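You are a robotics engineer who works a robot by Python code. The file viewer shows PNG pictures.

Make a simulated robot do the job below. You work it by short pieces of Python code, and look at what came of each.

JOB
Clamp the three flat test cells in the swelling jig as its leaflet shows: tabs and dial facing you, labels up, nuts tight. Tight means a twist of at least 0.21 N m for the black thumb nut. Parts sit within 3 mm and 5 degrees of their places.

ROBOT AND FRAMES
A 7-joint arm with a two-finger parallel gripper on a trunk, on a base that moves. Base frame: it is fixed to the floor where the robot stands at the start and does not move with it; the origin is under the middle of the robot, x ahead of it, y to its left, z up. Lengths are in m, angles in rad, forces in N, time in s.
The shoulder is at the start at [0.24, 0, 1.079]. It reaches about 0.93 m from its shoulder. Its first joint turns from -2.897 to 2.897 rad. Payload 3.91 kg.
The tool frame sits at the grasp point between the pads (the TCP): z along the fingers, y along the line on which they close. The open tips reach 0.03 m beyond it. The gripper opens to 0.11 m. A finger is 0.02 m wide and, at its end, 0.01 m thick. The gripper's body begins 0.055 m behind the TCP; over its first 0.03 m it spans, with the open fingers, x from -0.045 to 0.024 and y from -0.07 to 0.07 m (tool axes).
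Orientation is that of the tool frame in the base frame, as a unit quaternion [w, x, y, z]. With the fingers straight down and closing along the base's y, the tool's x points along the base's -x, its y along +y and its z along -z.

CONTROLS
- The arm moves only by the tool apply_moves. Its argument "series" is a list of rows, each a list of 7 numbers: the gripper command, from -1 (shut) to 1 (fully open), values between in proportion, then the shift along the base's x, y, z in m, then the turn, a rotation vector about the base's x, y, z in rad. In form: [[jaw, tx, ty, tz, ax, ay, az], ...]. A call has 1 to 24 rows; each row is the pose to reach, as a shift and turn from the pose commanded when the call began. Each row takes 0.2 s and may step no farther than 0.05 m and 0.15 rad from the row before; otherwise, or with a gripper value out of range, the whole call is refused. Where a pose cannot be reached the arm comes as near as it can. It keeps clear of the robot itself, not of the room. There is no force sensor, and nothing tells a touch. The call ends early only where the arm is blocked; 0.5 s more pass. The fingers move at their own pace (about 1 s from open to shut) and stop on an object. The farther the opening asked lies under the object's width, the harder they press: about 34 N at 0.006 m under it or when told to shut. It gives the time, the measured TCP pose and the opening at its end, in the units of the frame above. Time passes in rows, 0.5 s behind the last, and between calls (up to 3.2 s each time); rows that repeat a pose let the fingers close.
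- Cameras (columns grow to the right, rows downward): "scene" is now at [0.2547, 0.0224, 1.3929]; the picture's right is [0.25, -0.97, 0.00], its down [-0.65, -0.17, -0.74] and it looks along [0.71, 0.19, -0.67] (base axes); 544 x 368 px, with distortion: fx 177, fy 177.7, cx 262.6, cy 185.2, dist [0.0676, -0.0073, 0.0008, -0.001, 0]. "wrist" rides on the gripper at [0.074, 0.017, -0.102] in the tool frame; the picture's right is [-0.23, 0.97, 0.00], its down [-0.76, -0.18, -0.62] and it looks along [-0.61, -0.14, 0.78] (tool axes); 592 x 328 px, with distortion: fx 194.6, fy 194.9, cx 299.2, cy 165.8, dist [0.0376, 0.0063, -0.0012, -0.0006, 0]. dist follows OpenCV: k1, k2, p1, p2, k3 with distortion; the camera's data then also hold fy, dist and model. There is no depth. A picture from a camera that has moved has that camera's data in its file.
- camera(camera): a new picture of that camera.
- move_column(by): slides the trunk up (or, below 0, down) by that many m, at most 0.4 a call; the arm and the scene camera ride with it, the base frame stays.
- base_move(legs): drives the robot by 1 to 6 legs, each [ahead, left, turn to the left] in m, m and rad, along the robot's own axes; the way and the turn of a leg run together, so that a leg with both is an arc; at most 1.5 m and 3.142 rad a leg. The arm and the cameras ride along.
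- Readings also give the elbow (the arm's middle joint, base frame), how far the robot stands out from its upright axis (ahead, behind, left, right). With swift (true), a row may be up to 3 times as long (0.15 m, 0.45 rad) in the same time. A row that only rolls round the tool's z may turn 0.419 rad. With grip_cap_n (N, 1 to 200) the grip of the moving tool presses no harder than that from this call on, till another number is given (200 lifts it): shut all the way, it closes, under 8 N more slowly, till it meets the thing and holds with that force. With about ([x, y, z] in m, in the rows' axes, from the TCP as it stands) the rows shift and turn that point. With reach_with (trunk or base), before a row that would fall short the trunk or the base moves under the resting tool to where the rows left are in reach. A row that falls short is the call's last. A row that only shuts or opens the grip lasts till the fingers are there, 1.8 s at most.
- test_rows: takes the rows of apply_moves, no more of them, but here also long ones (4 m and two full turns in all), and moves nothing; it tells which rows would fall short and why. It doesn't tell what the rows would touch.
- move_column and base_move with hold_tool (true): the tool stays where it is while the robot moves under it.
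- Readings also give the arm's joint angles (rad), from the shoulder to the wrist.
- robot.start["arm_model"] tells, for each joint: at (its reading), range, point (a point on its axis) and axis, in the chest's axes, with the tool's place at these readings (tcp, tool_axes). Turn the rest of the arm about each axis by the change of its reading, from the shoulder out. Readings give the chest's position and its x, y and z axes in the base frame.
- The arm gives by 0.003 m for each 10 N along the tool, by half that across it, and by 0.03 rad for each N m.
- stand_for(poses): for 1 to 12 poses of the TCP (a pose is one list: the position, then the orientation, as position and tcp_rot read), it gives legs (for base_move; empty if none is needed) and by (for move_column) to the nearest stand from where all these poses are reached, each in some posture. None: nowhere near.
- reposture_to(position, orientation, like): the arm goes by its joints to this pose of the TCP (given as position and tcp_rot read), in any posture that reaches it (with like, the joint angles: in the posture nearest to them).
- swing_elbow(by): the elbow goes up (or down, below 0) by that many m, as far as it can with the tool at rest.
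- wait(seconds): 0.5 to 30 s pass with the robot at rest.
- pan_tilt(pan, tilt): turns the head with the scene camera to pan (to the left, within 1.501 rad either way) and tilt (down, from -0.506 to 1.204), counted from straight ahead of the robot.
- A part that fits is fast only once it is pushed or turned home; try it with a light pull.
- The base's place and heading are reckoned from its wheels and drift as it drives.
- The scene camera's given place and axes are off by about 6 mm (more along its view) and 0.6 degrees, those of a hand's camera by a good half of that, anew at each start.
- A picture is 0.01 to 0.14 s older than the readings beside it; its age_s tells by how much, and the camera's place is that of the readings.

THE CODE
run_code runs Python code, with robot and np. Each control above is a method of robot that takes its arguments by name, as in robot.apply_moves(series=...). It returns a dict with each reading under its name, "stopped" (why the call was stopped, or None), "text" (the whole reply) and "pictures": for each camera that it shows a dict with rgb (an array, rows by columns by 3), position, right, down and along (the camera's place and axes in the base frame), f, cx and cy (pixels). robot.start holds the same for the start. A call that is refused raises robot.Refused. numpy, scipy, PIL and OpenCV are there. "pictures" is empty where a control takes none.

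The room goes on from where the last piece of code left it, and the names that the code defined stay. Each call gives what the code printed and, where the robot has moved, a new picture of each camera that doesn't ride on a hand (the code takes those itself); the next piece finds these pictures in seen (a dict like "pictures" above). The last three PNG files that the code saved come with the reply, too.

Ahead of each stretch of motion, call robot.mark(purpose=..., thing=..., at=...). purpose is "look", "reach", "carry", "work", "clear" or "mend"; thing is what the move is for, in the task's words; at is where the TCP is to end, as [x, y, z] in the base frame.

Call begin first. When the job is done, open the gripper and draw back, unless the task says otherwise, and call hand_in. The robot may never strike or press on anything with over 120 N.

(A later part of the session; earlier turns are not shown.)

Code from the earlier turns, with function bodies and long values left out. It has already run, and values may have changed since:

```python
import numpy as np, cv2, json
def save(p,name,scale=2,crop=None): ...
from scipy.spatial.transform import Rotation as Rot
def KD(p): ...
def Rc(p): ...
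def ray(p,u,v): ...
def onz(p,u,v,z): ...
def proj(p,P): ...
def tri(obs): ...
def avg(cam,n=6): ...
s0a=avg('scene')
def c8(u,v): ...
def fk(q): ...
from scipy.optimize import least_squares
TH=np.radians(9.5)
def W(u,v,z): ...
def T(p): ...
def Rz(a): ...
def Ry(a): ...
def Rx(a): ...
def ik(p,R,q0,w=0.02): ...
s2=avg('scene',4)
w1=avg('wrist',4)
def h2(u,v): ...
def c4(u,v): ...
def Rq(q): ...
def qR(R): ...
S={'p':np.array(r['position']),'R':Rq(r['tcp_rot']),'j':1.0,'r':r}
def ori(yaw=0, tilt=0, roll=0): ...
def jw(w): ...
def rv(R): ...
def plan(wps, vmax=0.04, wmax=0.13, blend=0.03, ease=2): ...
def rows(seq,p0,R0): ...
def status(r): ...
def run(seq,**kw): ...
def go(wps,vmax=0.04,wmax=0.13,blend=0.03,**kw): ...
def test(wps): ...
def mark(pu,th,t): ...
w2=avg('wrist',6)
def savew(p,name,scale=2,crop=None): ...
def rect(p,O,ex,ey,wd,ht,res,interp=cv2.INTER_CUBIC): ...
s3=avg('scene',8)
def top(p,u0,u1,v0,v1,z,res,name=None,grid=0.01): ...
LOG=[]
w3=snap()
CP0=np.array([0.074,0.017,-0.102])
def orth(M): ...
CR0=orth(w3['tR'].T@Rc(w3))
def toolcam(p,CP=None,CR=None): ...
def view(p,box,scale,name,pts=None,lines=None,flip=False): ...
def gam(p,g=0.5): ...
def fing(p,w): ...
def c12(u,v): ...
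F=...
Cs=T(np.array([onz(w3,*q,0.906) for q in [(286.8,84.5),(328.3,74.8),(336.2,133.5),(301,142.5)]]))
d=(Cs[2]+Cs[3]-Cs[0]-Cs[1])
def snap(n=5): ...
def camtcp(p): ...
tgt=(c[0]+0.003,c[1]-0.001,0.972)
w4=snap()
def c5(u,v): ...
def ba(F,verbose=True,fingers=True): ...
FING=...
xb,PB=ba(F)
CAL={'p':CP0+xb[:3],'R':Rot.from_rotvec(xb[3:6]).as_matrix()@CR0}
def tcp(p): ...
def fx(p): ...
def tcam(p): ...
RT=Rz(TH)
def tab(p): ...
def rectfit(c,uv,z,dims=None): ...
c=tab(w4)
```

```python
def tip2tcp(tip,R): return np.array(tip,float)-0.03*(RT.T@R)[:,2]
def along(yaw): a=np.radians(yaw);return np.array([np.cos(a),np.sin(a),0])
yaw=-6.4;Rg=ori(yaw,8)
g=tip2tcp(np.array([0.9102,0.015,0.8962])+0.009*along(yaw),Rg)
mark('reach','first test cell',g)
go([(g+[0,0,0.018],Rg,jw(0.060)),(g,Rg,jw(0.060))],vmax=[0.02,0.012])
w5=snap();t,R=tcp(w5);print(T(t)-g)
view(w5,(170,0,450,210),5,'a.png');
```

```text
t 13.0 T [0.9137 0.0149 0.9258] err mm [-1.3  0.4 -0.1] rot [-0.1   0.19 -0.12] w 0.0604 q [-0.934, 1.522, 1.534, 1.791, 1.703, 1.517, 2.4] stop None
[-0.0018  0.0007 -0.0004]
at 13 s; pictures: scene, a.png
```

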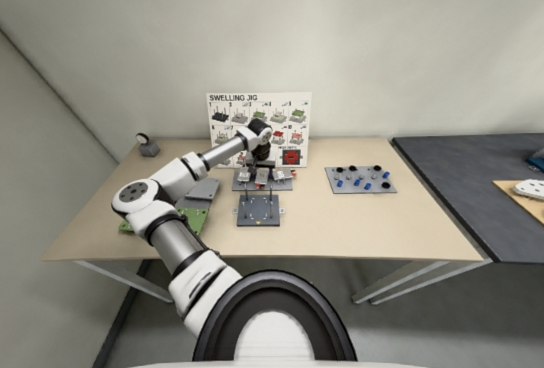

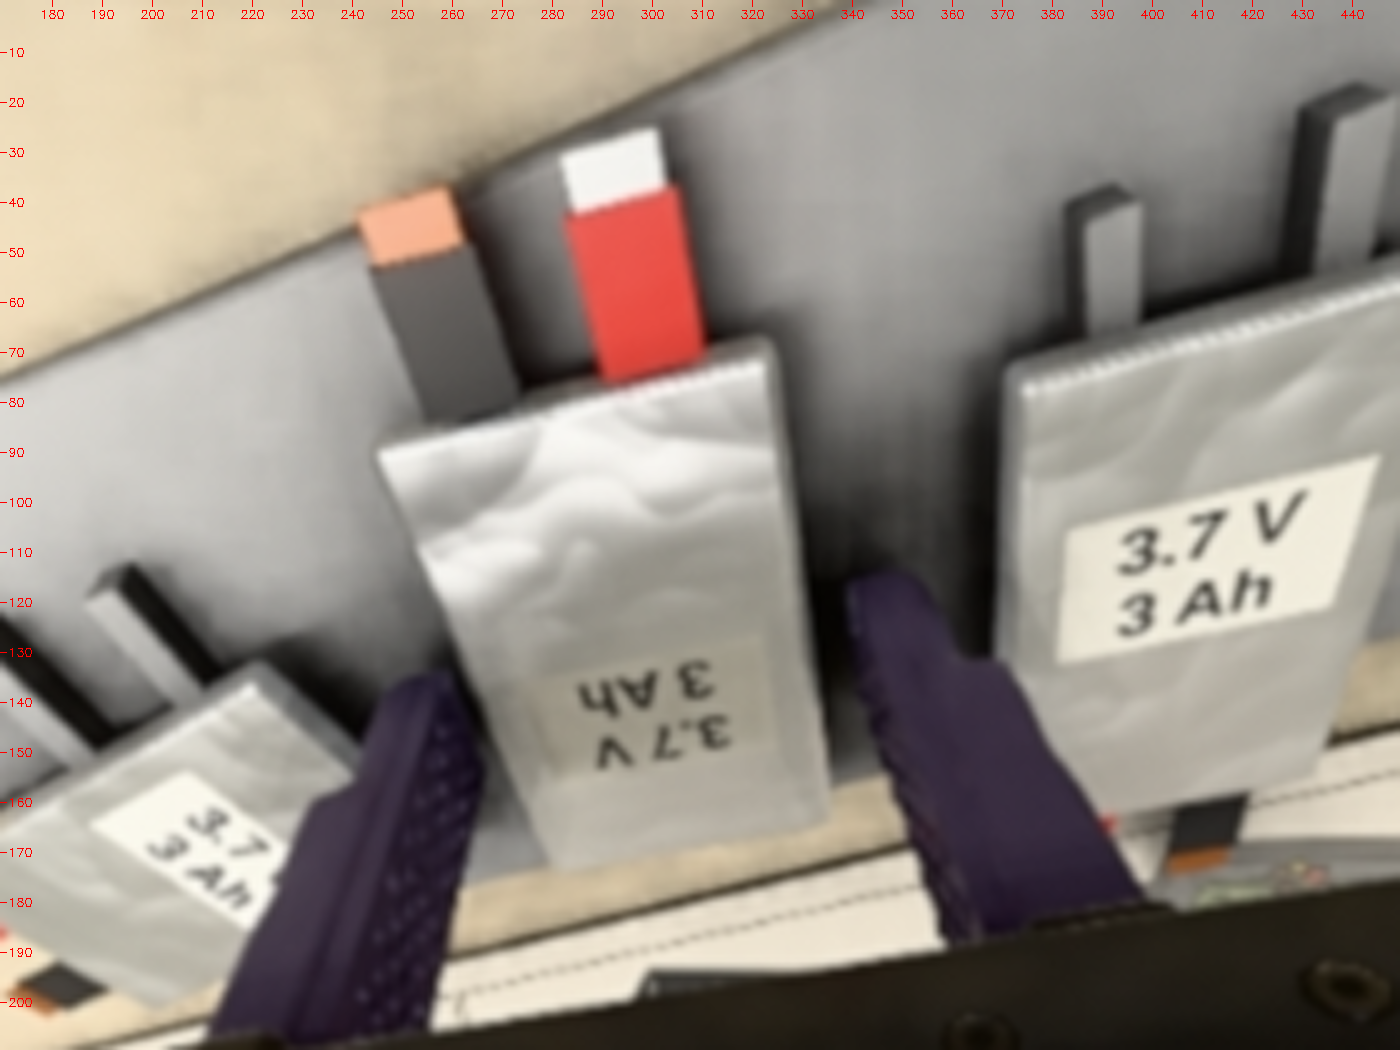

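```python
F['lblL_FL'].append((w5,*c5(1381,454)));F['lblL_BR'].append((w5,*c5(1057,664)))
F['M_FR'].append((w5,*c5(377,453)));F['M_BR'].append((w5,*c5(556,873)))
for k in('L_FR','M_FL','L_FL','M_BL'): F.pop(k)
F['tabW1']=[(w3,317.5,51.7),(w4,*c5(673,152)),(w5,*c5(657,126))]
F['tabW2']=[(w3,308,55),(w4,*c5(604,173)),(w5,*c5(560,155))]
F['tabC1']=[(w3,288,61),(w4,*c5(464,212)),(w5,*c5(356,214))]
F['railL2']=[(w4,*c5(1007,216)),(w5,*c5(1141,201))]
xb,PB=ba(F)
CAL={'p':CP0+xb[:3],'R':Rot.from_rotvec(xb[3:6]).as_matrix()@CR0}
c=tab(w5)
def height(c,top_uv,z,bot_uv):
    P=onz(c,*top_uv,z);o,d=ray(c,*bot_uv);s=((P-o)[:2]@d[:2])/(d[:2]@d[:2]);return P,(o+s*d)
print(height(c,c5(1022,388),0.901,c5(1007,365)));print(height(c,c5(762,365),0.901,c5(772,336)));print(height(c,c5(251,682),0.901,c5(264,658)))
for z in (0.899,0.901,0.903): print(z,rectfit(c,[c5(377,453),c5(765,364),c5(826,820),c5(556,873)],z))
```

```text
wrist [ 0.9117 -0.2669 -1.1654] [-0.0259 -0.0589  0.1444] sd [0.6943 0.3713 0.8774] [0.1193 0.1407 0.0999]
scene [-3.5725  4.5601 -2.6707] [ 0.0491 -0.6593  0.1311] fing [-0.5986  1.026  -0.646 ]
lblM_FL [0.9093 0.0332 0.9018] [1.  0.5 1.8] [0.3, 0.3, 0.6, 0.1]
lblM_BR [ 0.9264 -0.0063  0.903 ] [1.1 0.5 1.6] [0.5, 0.5, 0.4, 0.4]
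lblL_FL [0.9127 0.1114 0.9007] [1.1 1.  1.8] [0.0, 0.2, 0.8, 0.4, 0.3]
lblL_BR [0.9302 0.0723 0.9023] [1.2 0.7 1.7] [0.5, 0.4, 0.1, 0.5, 0.3]
M_FR [ 0.8678 -0.0036  0.9025] [1.  0.7 2.3] [0.2, 0.1, 0.1]
M_BR [ 0.9456 -0.0143  0.9019] [1.6 0.5 2. ] [0.4, 0.4, 0.3, 0.1]
R_BL [ 0.9417 -0.0316  0.8981] [2.4 0.8 3.4] [0.3, 0.3, 0.1]
redM [0.8632 0.0315 0.8977] [0.8 0.5 1.7] [0.3, 0.3, 0.1]
trayFL [0.8514 0.139  0.8828] [0.9 1.2 2.4] [0.3, 0.5, 0.5]
jigBR [ 0.8162 -0.0476  0.8937] [0.8 0.6 1.4] [0.3, 0.5, 0.1, 0.3]
postBRbase [ 0.7909 -0.0183  0.8953] [0.8 0.6 1.5] [0.0, 0.1, 0.2]
postBRtop [ 0.7902 -0.0192  0.9827] [0.8 0.5 1.3] [0.2, 0.9]
postBLtop [0.79   0.0702 0.9827] [1.3 2.3 2.3] [0.4, 1.3]
postFRtop [ 0.7133 -0.0197  0.9847] [1.1 1.9 2.2] [0.2, 0.4]
tri [0.6952 0.0259 0.8972] [1.  2.1 2.8] [0.1, 0.2]
R_FL [ 0.8922 -0.0392  0.8994] [2.2 1.8 5.3] [0.1, 0.1]
R_FR [ 0.9065 -0.1143  0.9021] [2.1 2.7 3.8] [0.0, 0.0]
trayBL [0.9593 0.1384 0.886 ] [4.3 4.5 7.8] [0.1, 0.1]
redR [ 0.922  -0.1245  0.8987] [1.7 1.6 2.3] [0.0, 0.0]
leafBR [ 0.981  -0.1846  0.8847] [1.3 1.  1.5] [0.4, 0.7, 0.2]
railL [0.8769 0.1083 0.8895] [1.4 2.4 6.3] [0.4, 0.3]
railR [ 0.8743 -0.0746  0.8987] [1.5 2.1 3.9] [0.2, 0.2]
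tabW1 [0.8501 0.0384 0.8997] [0.9 0.4 3.4] [0.3, 0.4, 0.2]
tabW2 [0.8492 0.0282 0.8985] [0.9 0.5 3.2] [0.2, 0.1, 0.1]
tabC1 [0.8465 0.0065 0.8995] [0.8 0.7 2.7] [0.6, 0.2, 0.1]
railL2 [0.8762 0.0853 0.8937] [1.1 1.2 3. ] [0.6, 0.4]
rms 0.2642480298091845
(array([0.8885, 0.0706, 0.901 ]), array([0.8885, 0.0707, 0.8944]))
(array([0.8751, 0.0426, 0.901 ]), array([0.875 , 0.0446, 0.8946]))
(array([ 0.8922, -0.0391,  0.901 ]), array([ 0.8926, -0.0388,  0.8949]))
0.899 (array([ 0.9121,  0.014 , -7.1101,  0.0795,  0.0489]), np.float64(0.00071640892462288))
0.901 (array([ 0.9107,  0.0144, -7.1101,  0.0782,  0.0481]), np.float64(0.0007043279830222238))
0.903 (array([ 0.9093,  0.0149, -7.1101,  0.0769,  0.0473]), np.float64(0.0006922470516645962))
at 13 s; pictures: none, as the robot has not moved
```

```python
def grip(j,cap=None,shift=(0,0,0)):
    kw={} if cap is None else dict(grip_cap_n=cap)
    return run([(S['p']+W(*shift),S['R'],j)],**kw)
def hold(n=1): return run([(S['p'],S['R'],S['j'])]*n)
grip(-1,18,(0.001,-0.0004,0.0009))
w6=snap(3)
view(w6,(200,0,400,200),5,'a.png');
```

```text
t 14.1 T [0.9135 0.0143 0.9271] err mm [-2.5  0.3  0.3] rot [ 0.03 -0.37 -0.11] w 0.0494 q [-0.934, 1.522, 1.532, 1.794, 1.709, 1.511, 2.396] stop None
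at 14 s; pictures: scene, a.png
```

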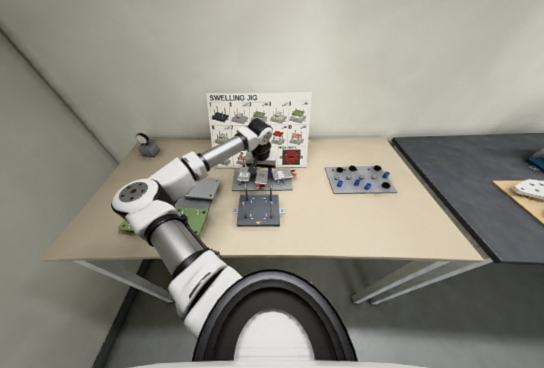

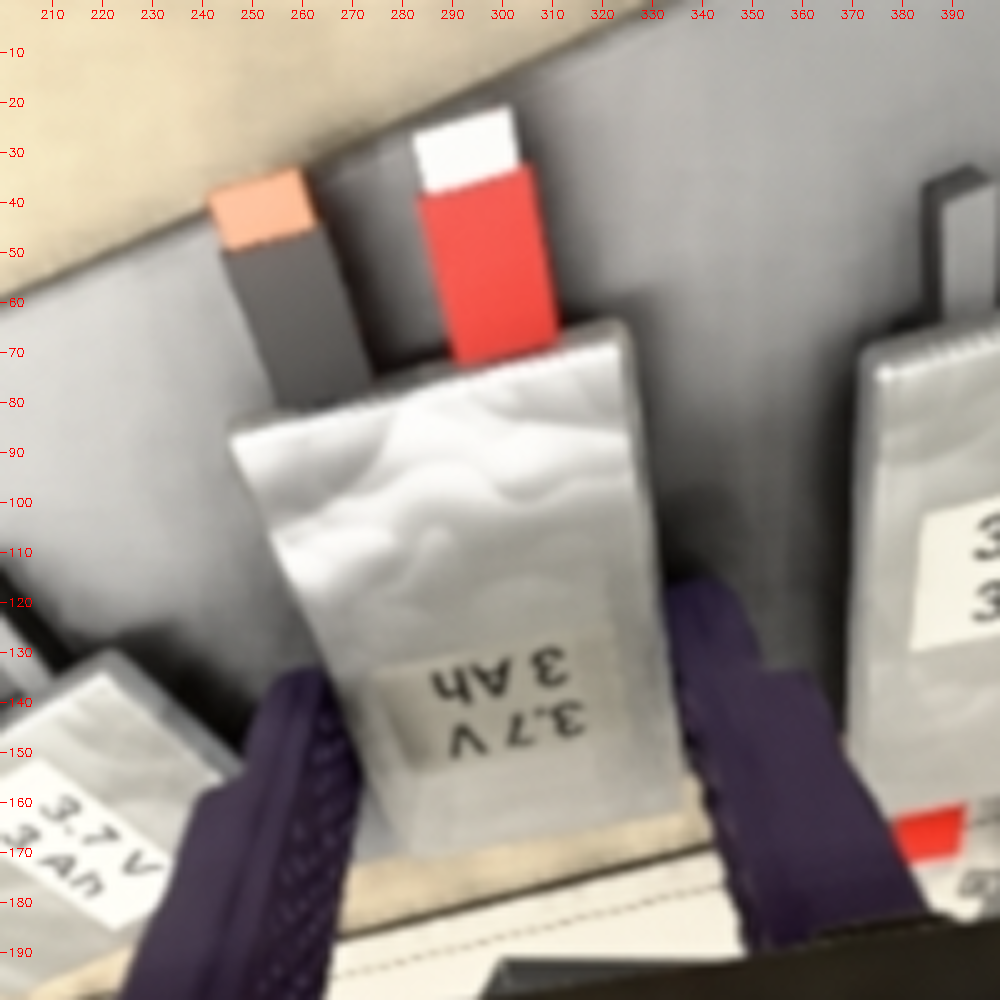

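```python
g=T(S['p']);Rp=ori(0,8)
tgt=tip2tcp([0.752+0.008,0.026,1.0],Rp)
mark('carry','first test cell',tip2tcp([0.760,0.026,0.898],Rp))
go([(g+[-0.002,0,0.04],Rg,-1),((0.86,0.02,1.03),ori(-3,8),-1),(tgt,Rp,-1)],vmax=0.035)
w7=snap();t,R=tcp(w7);print(T(t)-tgt)
view(w7,(170,0,450,210),5,'a.png');
```

```text
t 16.2 T [0.7535 0.0263 1.0298] err mm [-2.4  0.3  0.1] rot [ 0.28 -0.15 -0.16] w 0.0491 q [-1.225, 1.634, 1.288, 2.293, 1.463, 1.674, 2.065] stop None
[-0.0021 -0.0001 -0.0003]
at 16 s; pictures: scene, a.png
```

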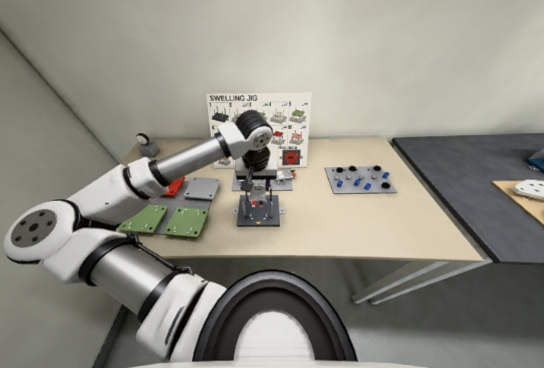

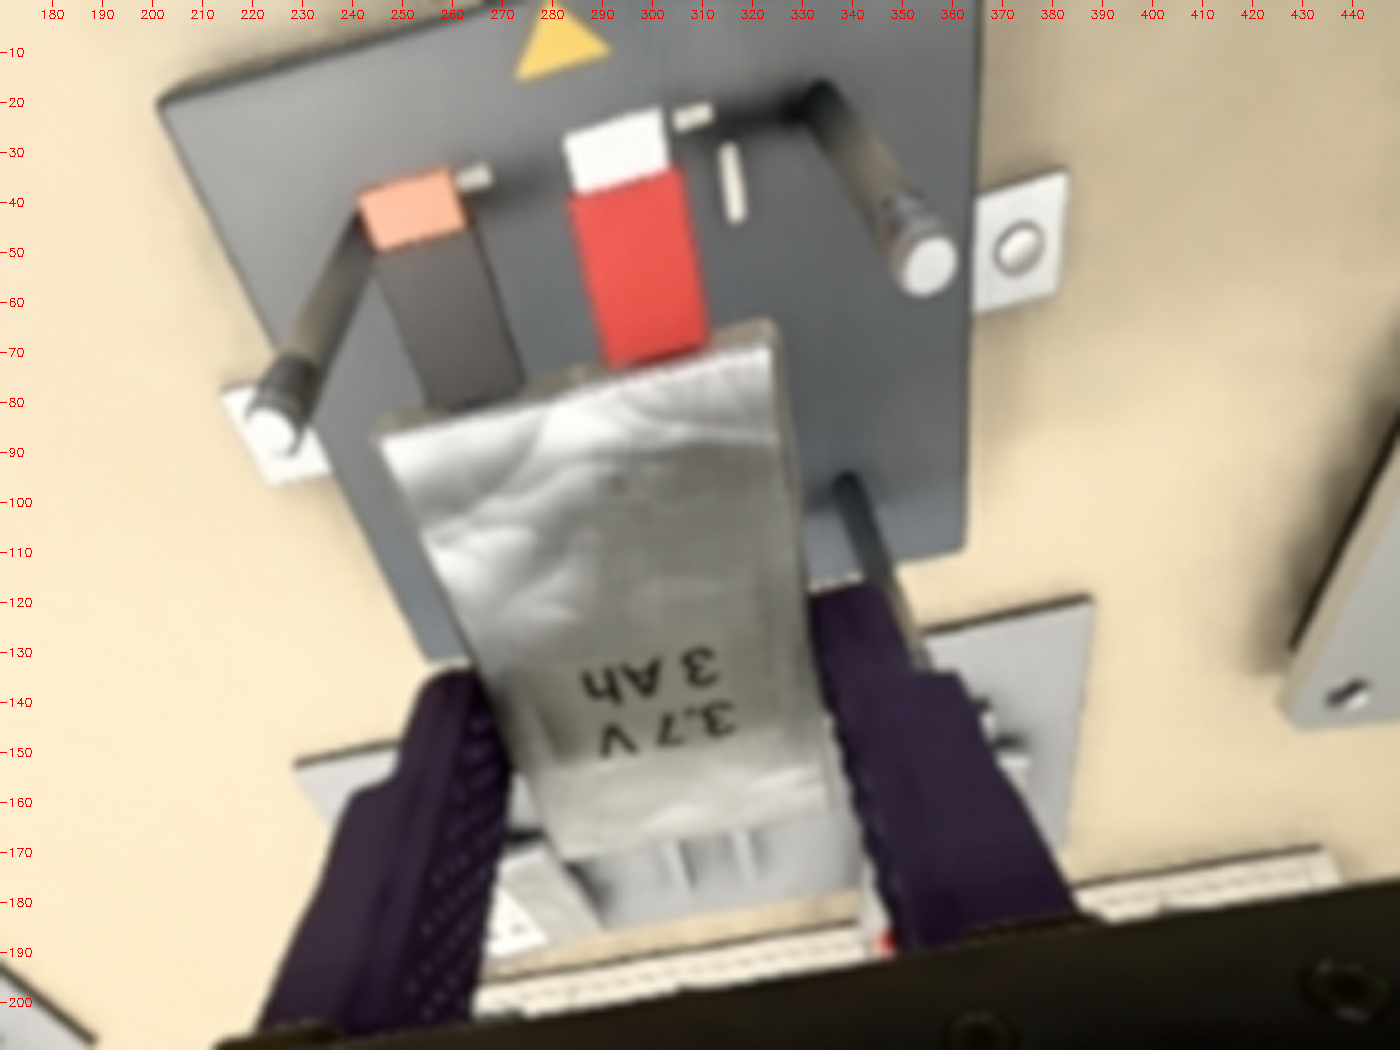

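```python
F['jigFR']=[(w7,*c5(160,107)),(w1,456.3,38),(s3,*c12(716,779))]
F['jigBL']=[(w7,*c5(965,548)),(w1,526,92),(s3,*c12(243,424))]
F['jigBR'].append((w7,*c5(428,661)))
F['jigFL']=[(w1,574.5,5),(s3,*c12(205,779))]
F['tri']=[(w1,510.3,28.7),(s3,*c12(461,752)),(w7,*c5(561,44))]
F['triR']=[(w1,502.3,33.3),(w7,*c5(513,81))]
F['triL']=[(w1,516.6,29.2),(w7,*c5(612,51))]
F['mFL']=[(w1,522.8,35.4),(w7,*c5(692,116)),(s3,*c12(386,703))]
F['mFL2']=[(w1,523.2,43.3),(w7,*c5(732,183)),(s3,*c12(370,666))]
F['postFRtop']=[(w1,517.5,60.7),(w7,*c5(272,430))]
F['postFLtop']=[(w7,*c5(928,267)),(s3,*c12(277,514))]
F['boltL']=[(w7,*c5(1019,245)),(s3,*c12(185,605))]
F['trayFL'].append((w7,*c5(1092,601)));F['trayFR']=[(w7,*c5(294,767)),(w3,204.7,96.7),(s3,*c12(871,360))]
F['leafBL']=[(w7,*c5(1322,851)),(w1,555.3,147.3)]
xb,PB=ba(F)
CAL={'p':CP0+xb[:3],'R':Rot.from_rotvec(xb[3:6]).as_matrix()@CR0}
c=tab(w7)
for z in (0.981,0.983,0.985): print(onz(c,*c5(272,430),z),onz(c,*c5(928,267),z))
print([onz(c,*c5(*q),0.895) for q in [(822,96),(846,484)]])
```

```text
wrist [ 0.9961 -0.3391 -1.0838] [-0.0292 -0.096   0.1043] sd [0.6897 0.352  0.8769] [0.1107 0.1353 0.0943]
scene [-5.0311  2.9089 -4.8579] [-0.058  -0.5337  0.3118] fing [-0.5967  1.0162 -0.6327]
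lblM_FL [0.9091 0.0331 0.9021] [1.  0.5 1.7] [0.3, 0.3, 0.6, 0.1]
lblM_BR [ 0.9263 -0.0063  0.9032] [1.1 0.5 1.6] [0.5, 0.5, 0.5, 0.4]
lblL_FL [0.9125 0.1112 0.9009] [1.  0.9 1.7] [0.0, 0.2, 0.7, 0.4, 0.3]
lblL_BR [0.93   0.0722 0.9026] [1.1 0.6 1.6] [0.5, 0.4, 0.3, 0.5, 0.3]
M_FR [ 0.8678 -0.0036  0.9026] [1.  0.7 2.3] [0.2, 0.1, 0.1]
M_BR [ 0.9455 -0.0144  0.902 ] [1.6 0.5 1.9] [0.4, 0.4, 0.3, 0.1]
R_BL [ 0.9416 -0.0315  0.8983] [2.4 0.8 3.4] [0.3, 0.3, 0.2]
redM [0.8631 0.0315 0.8979] [0.8 0.5 1.6] [0.3, 0.3, 0.1]
trayFL [0.8511 0.1385 0.8837] [0.9 0.9 1.6] [0.3, 0.4, 0.3, 0.1]
jigBR [ 0.8162 -0.0479  0.8934] [0.8 0.6 1.2] [0.2, 0.6, 0.1, 0.3, 0.5]
postBRbase [ 0.7909 -0.0183  0.8954] [0.8 0.6 1.4] [0.0, 0.1, 0.2]
postBRtop [ 0.7902 -0.0192  0.9828] [0.7 0.5 1.2] [0.2, 1.0]
postBLtop [0.7901 0.0706 0.9824] [1.3 2.1 2.1] [0.4, 1.6]
postFRtop [ 0.7142 -0.0181  0.9829] [0.8 0.5 1.1] [0.3, 0.1]
tri [0.6958 0.0277 0.8948] [0.8 0.6 1.5] [0.1, 0.4, 0.1]
R_FL [ 0.8922 -0.0392  0.8996] [2.2 1.8 5.3] [0.1, 0.1]
R_FR [ 0.9065 -0.1143  0.9022] [2.1 2.7 3.8] [0.0, 0.0]
trayBL [0.9591 0.1383 0.8862] [4.3 4.5 7.8] [0.1, 0.1]
redR [ 0.922  -0.1244  0.899 ] [1.7 1.6 2.3] [0.0, 0.0]
leafBR [ 0.981  -0.1845  0.8849] [1.3 1.  1.5] [0.4, 0.7, 0.3]
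railL [0.8768 0.1081 0.8896] [1.4 2.4 6.2] [0.4, 0.3]
railR [ 0.8743 -0.0746  0.8989] [1.5 2.1 3.9] [0.2, 0.2]
tabW1 [0.85   0.0382 0.8999] [0.9 0.4 3.4] [0.3, 0.4, 0.2]
tabW2 [0.8491 0.0281 0.8987] [0.9 0.4 3.2] [0.2, 0.1, 0.1]
tabC1 [0.8465 0.0064 0.8996] [0.8 0.6 2.6] [0.6, 0.3, 0.1]
railL2 [0.876  0.0852 0.8939] [1.1 1.1 3. ] [0.6, 0.4]
jigFR [ 0.6883 -0.0473  0.8919] [0.8 0.6 1.4] [0.2, 0.6, 0.3]
jigBL [0.817  0.1001 0.8944] [1.1 1.  1.7] [0.1, 0.1, 0.2]
jigFL [0.6894 0.0996 0.895 ] [1.  2.1 2.5] [0.2, 0.4]
triR [0.6987 0.0178 0.8956] [0.8 0.6 1.5] [0.3, 0.1]
triL [0.6988 0.0364 0.8956] [0.8 0.7 1.5] [0.2, 0.1]
mFL [0.7108 0.0486 0.8969] [0.8 0.7 1.5] [0.0, 0.0, 0.0]
mFL2 [0.7229 0.0541 0.8971] [0.8 0.7 1.6] [0.2, 0.1, 0.1]
postFLtop [0.715  0.0723 0.9845] [2.  1.6 5.4] [0.0, 0.0]
boltL [0.7516 0.1126 0.8867] [2.3 2.4 6.6] [0.0, 0.1]
trayFR [ 0.8507 -0.11    0.884 ] [1.1 1.  1.9] [0.1, 0.1, 0.2]
leafBL [0.9864 0.2308 0.8844] [2.2 2.5 2.3] [0.0, 0.0]
rms 0.24484259029210437
[ 0.7148 -0.0192  0.981 ] [0.7161 0.0728 0.981 ]
[ 0.7141 -0.0183  0.983 ] [0.7154 0.0724 0.983 ]
[ 0.7134 -0.0174  0.985 ] [0.7147 0.072  0.985 ]
[array([0.714 , 0.0726, 0.895 ]), array([0.7911, 0.0711, 0.895 ])]
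at 16 s; pictures: none, as the robot has not moved
```

```python
JC=np.array([0.7526,0.0266]);JY=-0.45;JZ=0.8945
def ttab(p): t,R=tcp(p);return RT.T@t,RT.T@R
def c6(u,v): return (200+u/5-0.5,v/5-0.5)
x,e=rectfit(tab(w6),[c6(229,437),c6(620,345),c6(682,808),c6(408,860)],0.902);print(x,e)
t6,R6=ttab(w6);cellT=R6.T@(np.array([x[0],x[1],0.902])-t6);cellR=R6.T@Rz(np.radians(x[2]));print(cellT,np.degrees(rv(R6@(RT.T@Rg).T)))
def placepose(pT,RT_,pos,yaw):
    R=Rz(np.radians(yaw))@RT_.T;return np.array(pos)-R@pT,RT@R
pp,Rp=placepose(cellT,cellR,[JC[0],JC[1],JZ+0.0068],JY);print(pp,np.degrees(rv(Rp@ori(0,8).T)))
off=np.array([0.002,0,0.0003])
go([(pp+off+[0,0,0.012],Rp,-1)],vmax=0.03)
w8=snap();t,R=ttab(w8);print(t-pp,t+R@cellT)
view(w8,(130,0,450,215),4,'a.png');
```

```text
[ 0.9093  0.015  -7.0487  0.0782  0.0482] 0.0005829953905358374
[ 0.0075 -0.0001  0.0245] [ 0.1286 -0.391  -0.18  ]
[0.7564 0.0266 0.9267] [ 0.2314 -0.3404  0.0187]
t 17.6 T [0.7579 0.026  0.9388] err mm [-0.6 -0.6 -0.2] rot [ 0.08 -0.26 -0.07] w 0.0491 q [-1.243, 1.536, 1.51, 2.334, 1.689, 1.571, 2.058] stop None
[ 0.001  -0.0009  0.0117] [0.7538 0.0257 0.913 ]
at 18 s; pictures: scene, a.png
```

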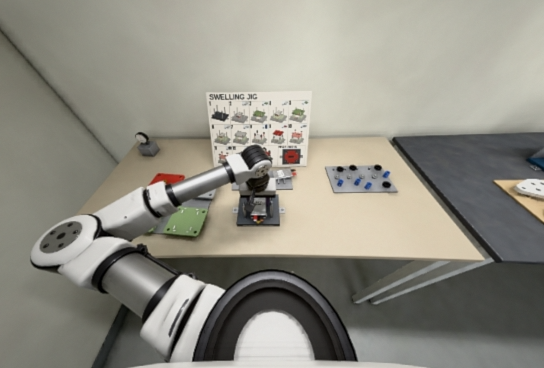

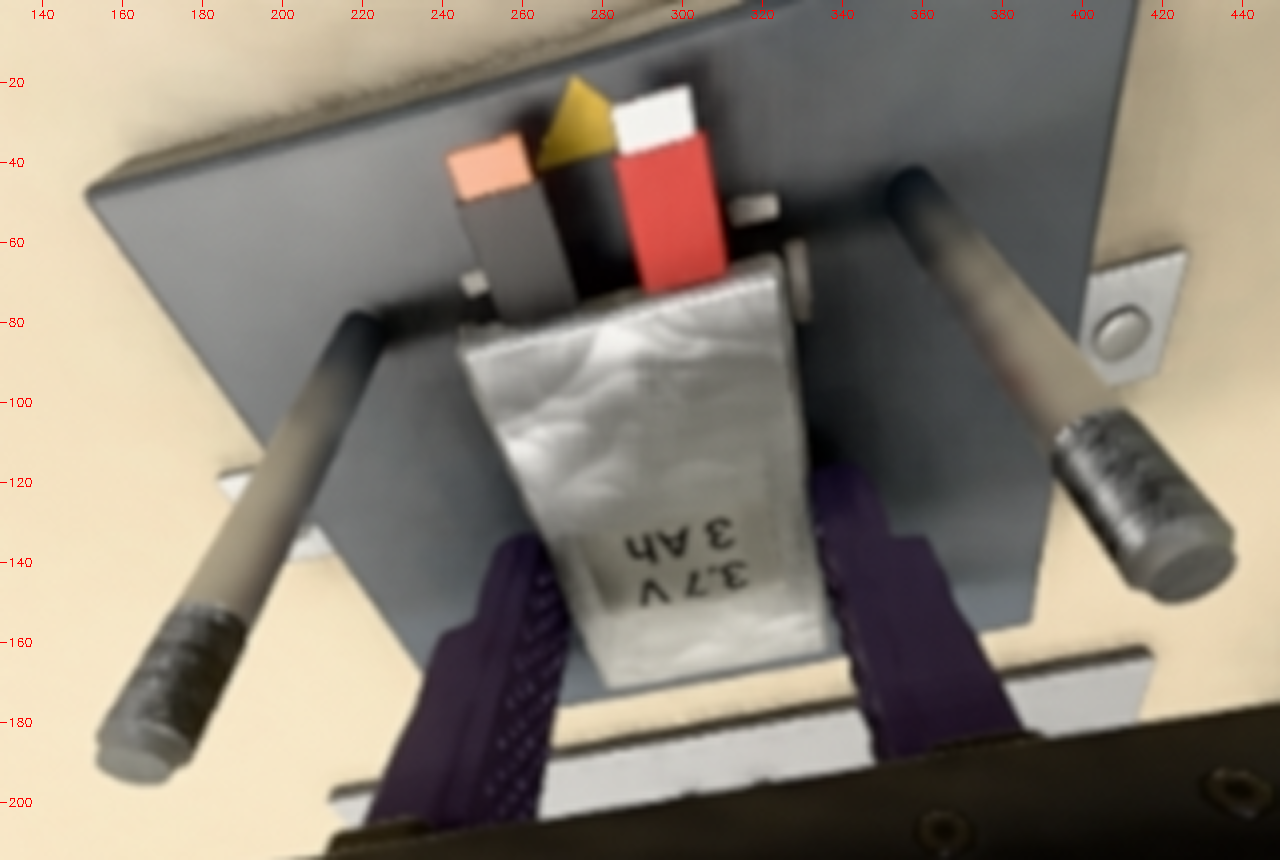

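```python
def c4b(u,v): return (130+u/4-0.5,v/4-0.5)
F['jigFR'].append((w8,*c4b(88,197)));F['jigBL'].append((w8,*c4b(1031,622)))
F['triR'].append((w8,*c4b(536,170)))
F['postFRtop'].append((w8,*c4b(140,763)));F['postFLtop'].append((w8,*c4b(1182,571)))
F['boltL'].append((w8,*c4b(1124,331)))
F['trayFL'].append((w8,*c4b(1153,657)));F['trayFR'].append((w8,*c4b(328,797)))
F['brkL']=[(w7,*c5(1069,172)),(w8,*c4b(1188,249))]
xb,PB=ba(F,False)
CAL={'p':CP0+xb[:3],'R':Rot.from_rotvec(xb[3:6]).as_matrix()@CR0};print(xb[:3]*1e3,np.degrees(xb[3:6]))
for k in PB:
    if k[:3] in('jig','pos','tri','bol','brk','mFL','tra'): print(k,PB[k])
c=tab(w8)
def circ(C,r,n=40,ax=None): 
    a=np.linspace(0,2*np.pi,n);return np.array(C)+r*np.stack([np.cos(a),np.sin(a),0*a],1)
L=[]
for k in('postFRtop','postFLtop'):
    p=PB[k]
    for dz,r_ in((0,0.003),(-0.002,0.004),(-0.018,0.004),(-0.088,0.004)): L.append(proj(c,circ(p+[0,0,dz],r_)))
view(w8,(140,20,450,205),5,'a.png',lines=L);
```

```text
[ 1.0142 -0.4593 -1.1413] [-0.0836 -0.0886  0.1109]
trayFL [0.8509 0.1382 0.8849]
jigBR [ 0.8162 -0.0477  0.8937]
postBRbase [ 0.7909 -0.0182  0.8959]
postBRtop [ 0.7902 -0.0191  0.9832]
postBLtop [0.7901 0.0706 0.983 ]
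postFRtop [ 0.7143 -0.0179  0.9836]
tri [0.6958 0.0278 0.8955]
trayBL [0.9591 0.1384 0.8863]
jigFR [ 0.6883 -0.0472  0.893 ]
jigBL [0.8168 0.1001 0.895 ]
jigFL [0.6894 0.0997 0.8957]
triR [0.6988 0.0183 0.8956]
triL [0.6988 0.0365 0.8963]
mFL [0.7108 0.0487 0.8976]
mFL2 [0.7229 0.0542 0.8978]
postFLtop [0.7159 0.0726 0.9828]
boltL [0.7521 0.1131 0.8857]
trayFR [ 0.8507 -0.1102  0.8838]
brkL [0.7433 0.1247 0.8791]
at 18 s; pictures: a.png
```

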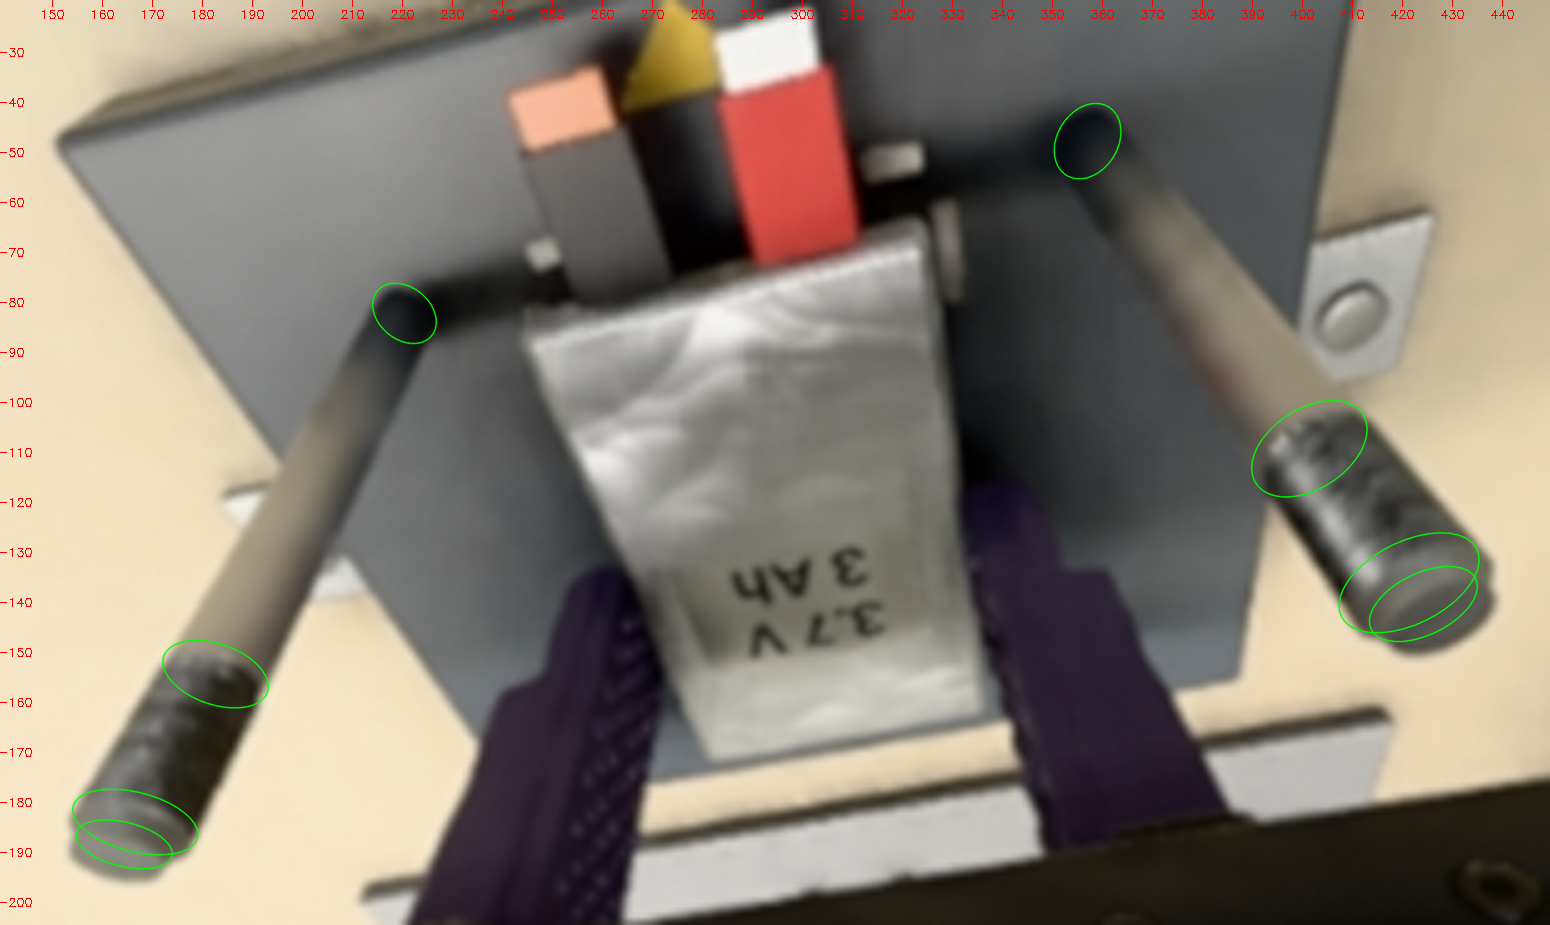

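```python
JZ=0.8955;JC=np.array([0.7528,0.0269])
c=tab(w8);t,R=ttab(w8);zc=(t+R@cellT)[2]
print(zc,rectfit(c,[c4b(461,347),c4b(773,279),c4b(824,648),c4b(606,689)],zc))
def c5b(u,v): return (140+u/5-0.5,20+v/5-0.5)
for q in [(862,150),(920,144),(922,173),(866,180),(934,203),(958,200),(965,300),(525,247),(535,271)]: print(q,onz(c,*c5b(*q),0.896),onz(c,*c5b(*q),0.8975))
top(fx(w8),0.68,0.83,-0.06,0.12,JZ,0.00015,'t.png',0.01);
```

```text
0.9130172885890023 (array([ 0.754 ,  0.0254, -0.8038,  0.0789,  0.048 ]), np.float64(0.0006043661521223723))
(862, 150) [0.7095 0.0456 0.896 ] [0.709  0.0455 0.8975]
(920, 144) [0.7106 0.0525 0.896 ] [0.7101 0.0524 0.8975]
(922, 173) [0.7138 0.0524 0.896 ] [0.7132 0.0522 0.8975]
(866, 180) [0.7128 0.0455 0.896 ] [0.7123 0.0454 0.8975]
(934, 203) [0.7175 0.0534 0.896 ] [0.7169 0.0533 0.8975]
(958, 200) [0.7179 0.0564 0.896 ] [0.7173 0.0562 0.8975]
(965, 300) [0.7306 0.056  0.896 ] [0.7298 0.0558 0.8975]
(525, 247) [0.71   0.0014 0.896 ] [0.7096 0.0019 0.8975]
(535, 271) [0.7131 0.0014 0.896 ] [0.7125 0.0018 0.8975]
at 18 s; pictures: t.png
```

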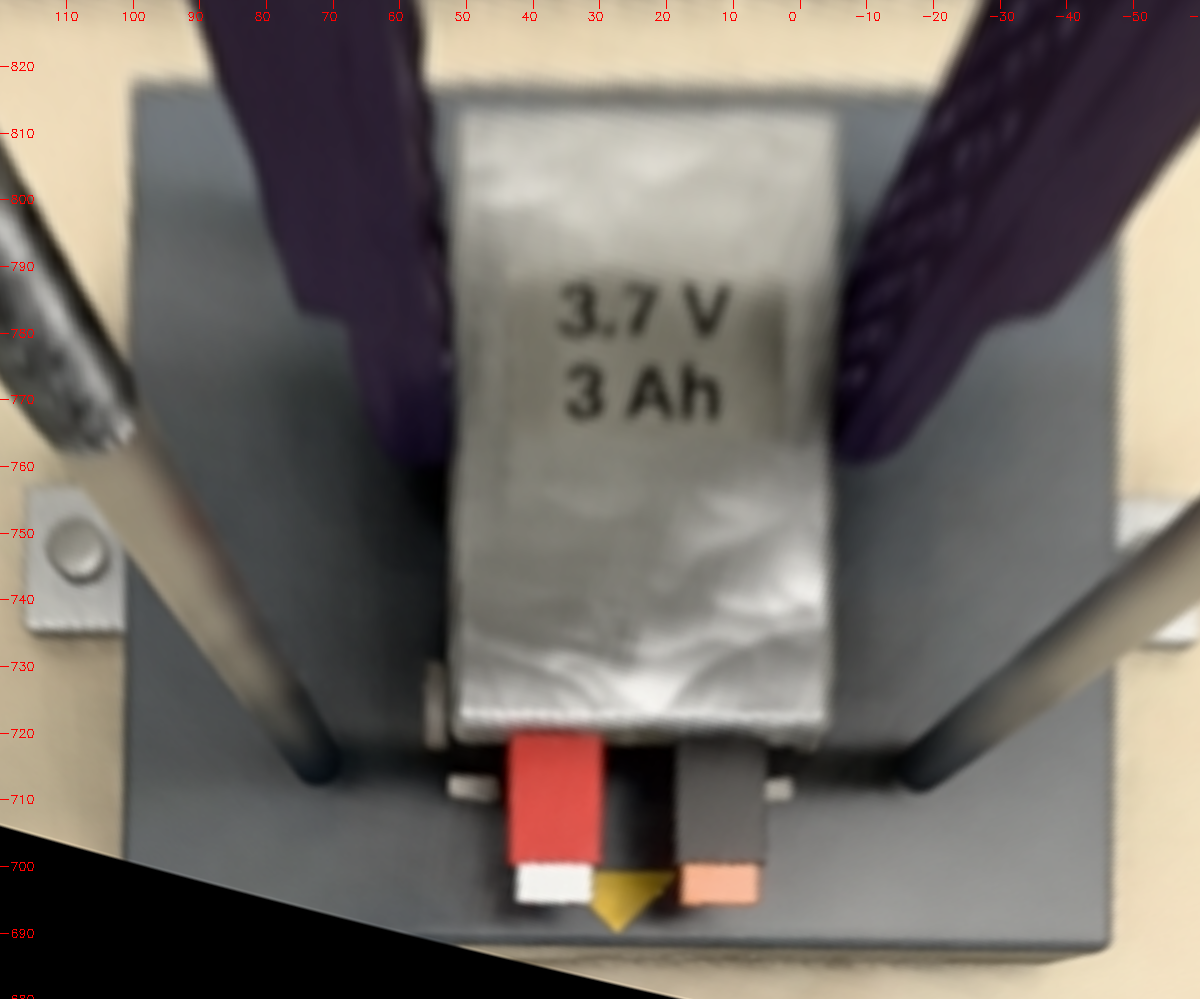

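```python
p=T(S['p'])+[-0.001,0.0014,-0.0106];Rp=Rz(np.radians(0.3))@Rp
go([(p,Rp,-1)],vmax=0.006)
w9=snap(3);t,R=ttab(w9);print(t+R@cellT)
top(fx(w9),0.68,0.83,-0.06,0.12,JZ+0.001,0.00015,'t.png',0.01);
```

```text
t 18.5 T [0.7569 0.0274 0.9291] err mm [-0.5 -0.7  0.7] rot [ 0.04 -0.15 -0.03] w 0.0491 q [-1.25, 1.525, 1.534, 2.337, 1.714, 1.562, 2.053] stop None
[0.7527 0.0277 0.904 ]
at 19 s; pictures: scene, t.png
```

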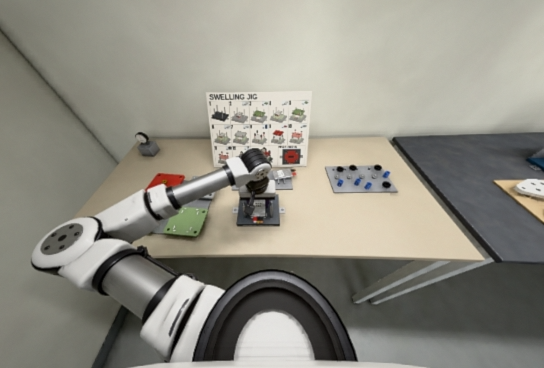

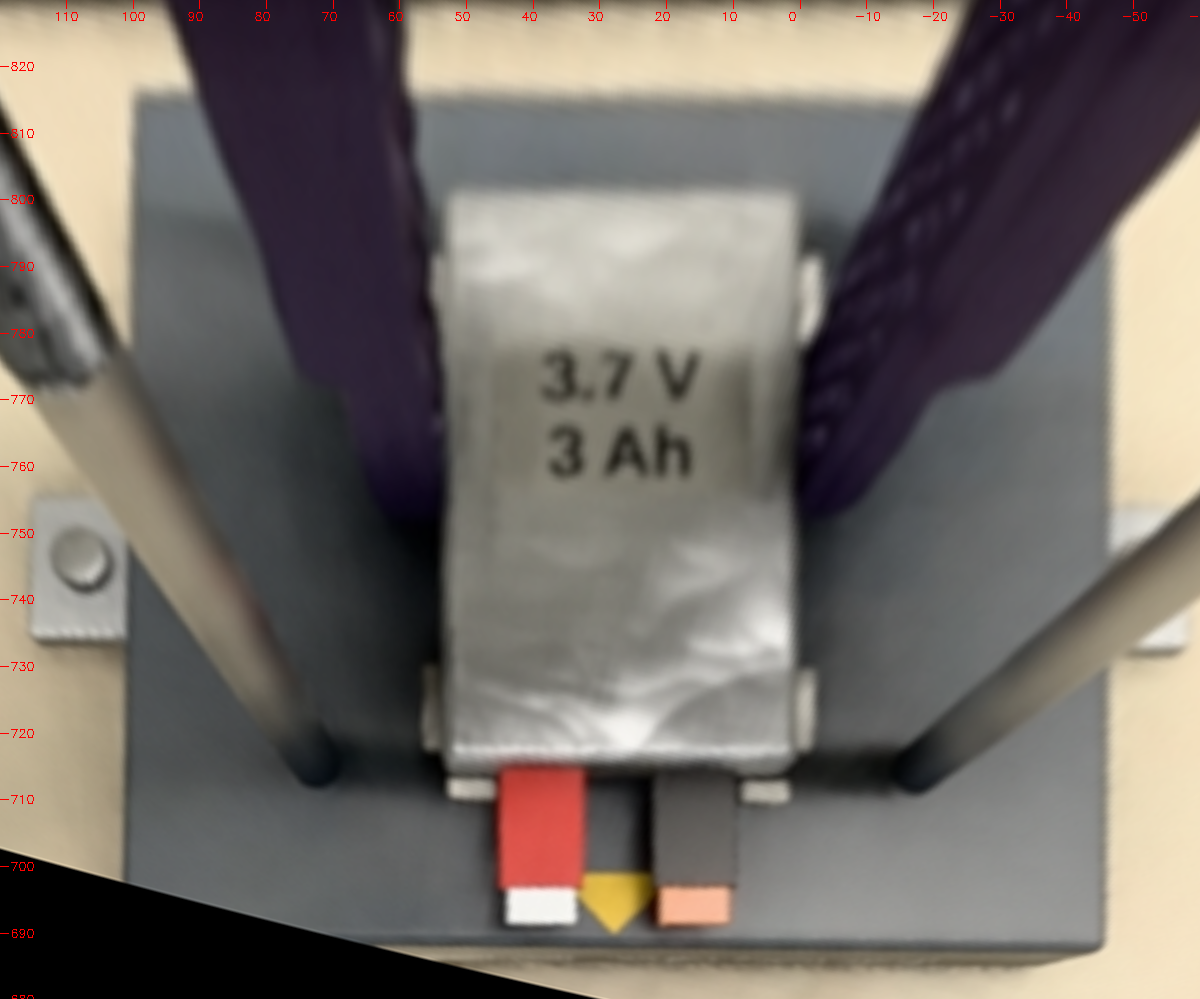

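```python
p=T(S['p'])
mark('clear','first test cell',p+[0,0,0.11])
grip(jw(0.062),shift=(0,0,-0.0006))
go([(p+[0,0,0.075],Rp,jw(0.064)),(p+[-0.005,0.01,0.115],ori(12,5),jw(0.085))],vmax=0.04)
w10=snap()
a=top(fx(w10),0.67,0.83,-0.06,0.12,0.902,0.0002,'t.png',0.01);
top(fx(s2),0.62,0.98,0.15,0.52,0.903,0.0003,'t2.png',0.02);
top(fx(s0a),0.62,0.98,0.15,0.52,0.903,0.0003,'t3.png',0.02);
```

```text
t 19.3 T [0.7552 0.0276 0.9283] err mm [-2.2 -0.4  0.5] rot [ 0.04 -0.15 -0.03] w 0.0623 q [-1.251, 1.525, 1.538, 2.34, 1.716, 1.56, 2.051] stop None
t 21.5 T [0.7515 0.0375 1.0431] err mm [-0.9 -0.5 -0.3] rot [ 0.11  0.01 -0.16] w 0.0852 q [-1.241, 1.696, 1.271, 2.246, 1.367, 1.695, 1.899] stop None
at 22 s; pictures: scene, t.png, t2.png, t3.png
```

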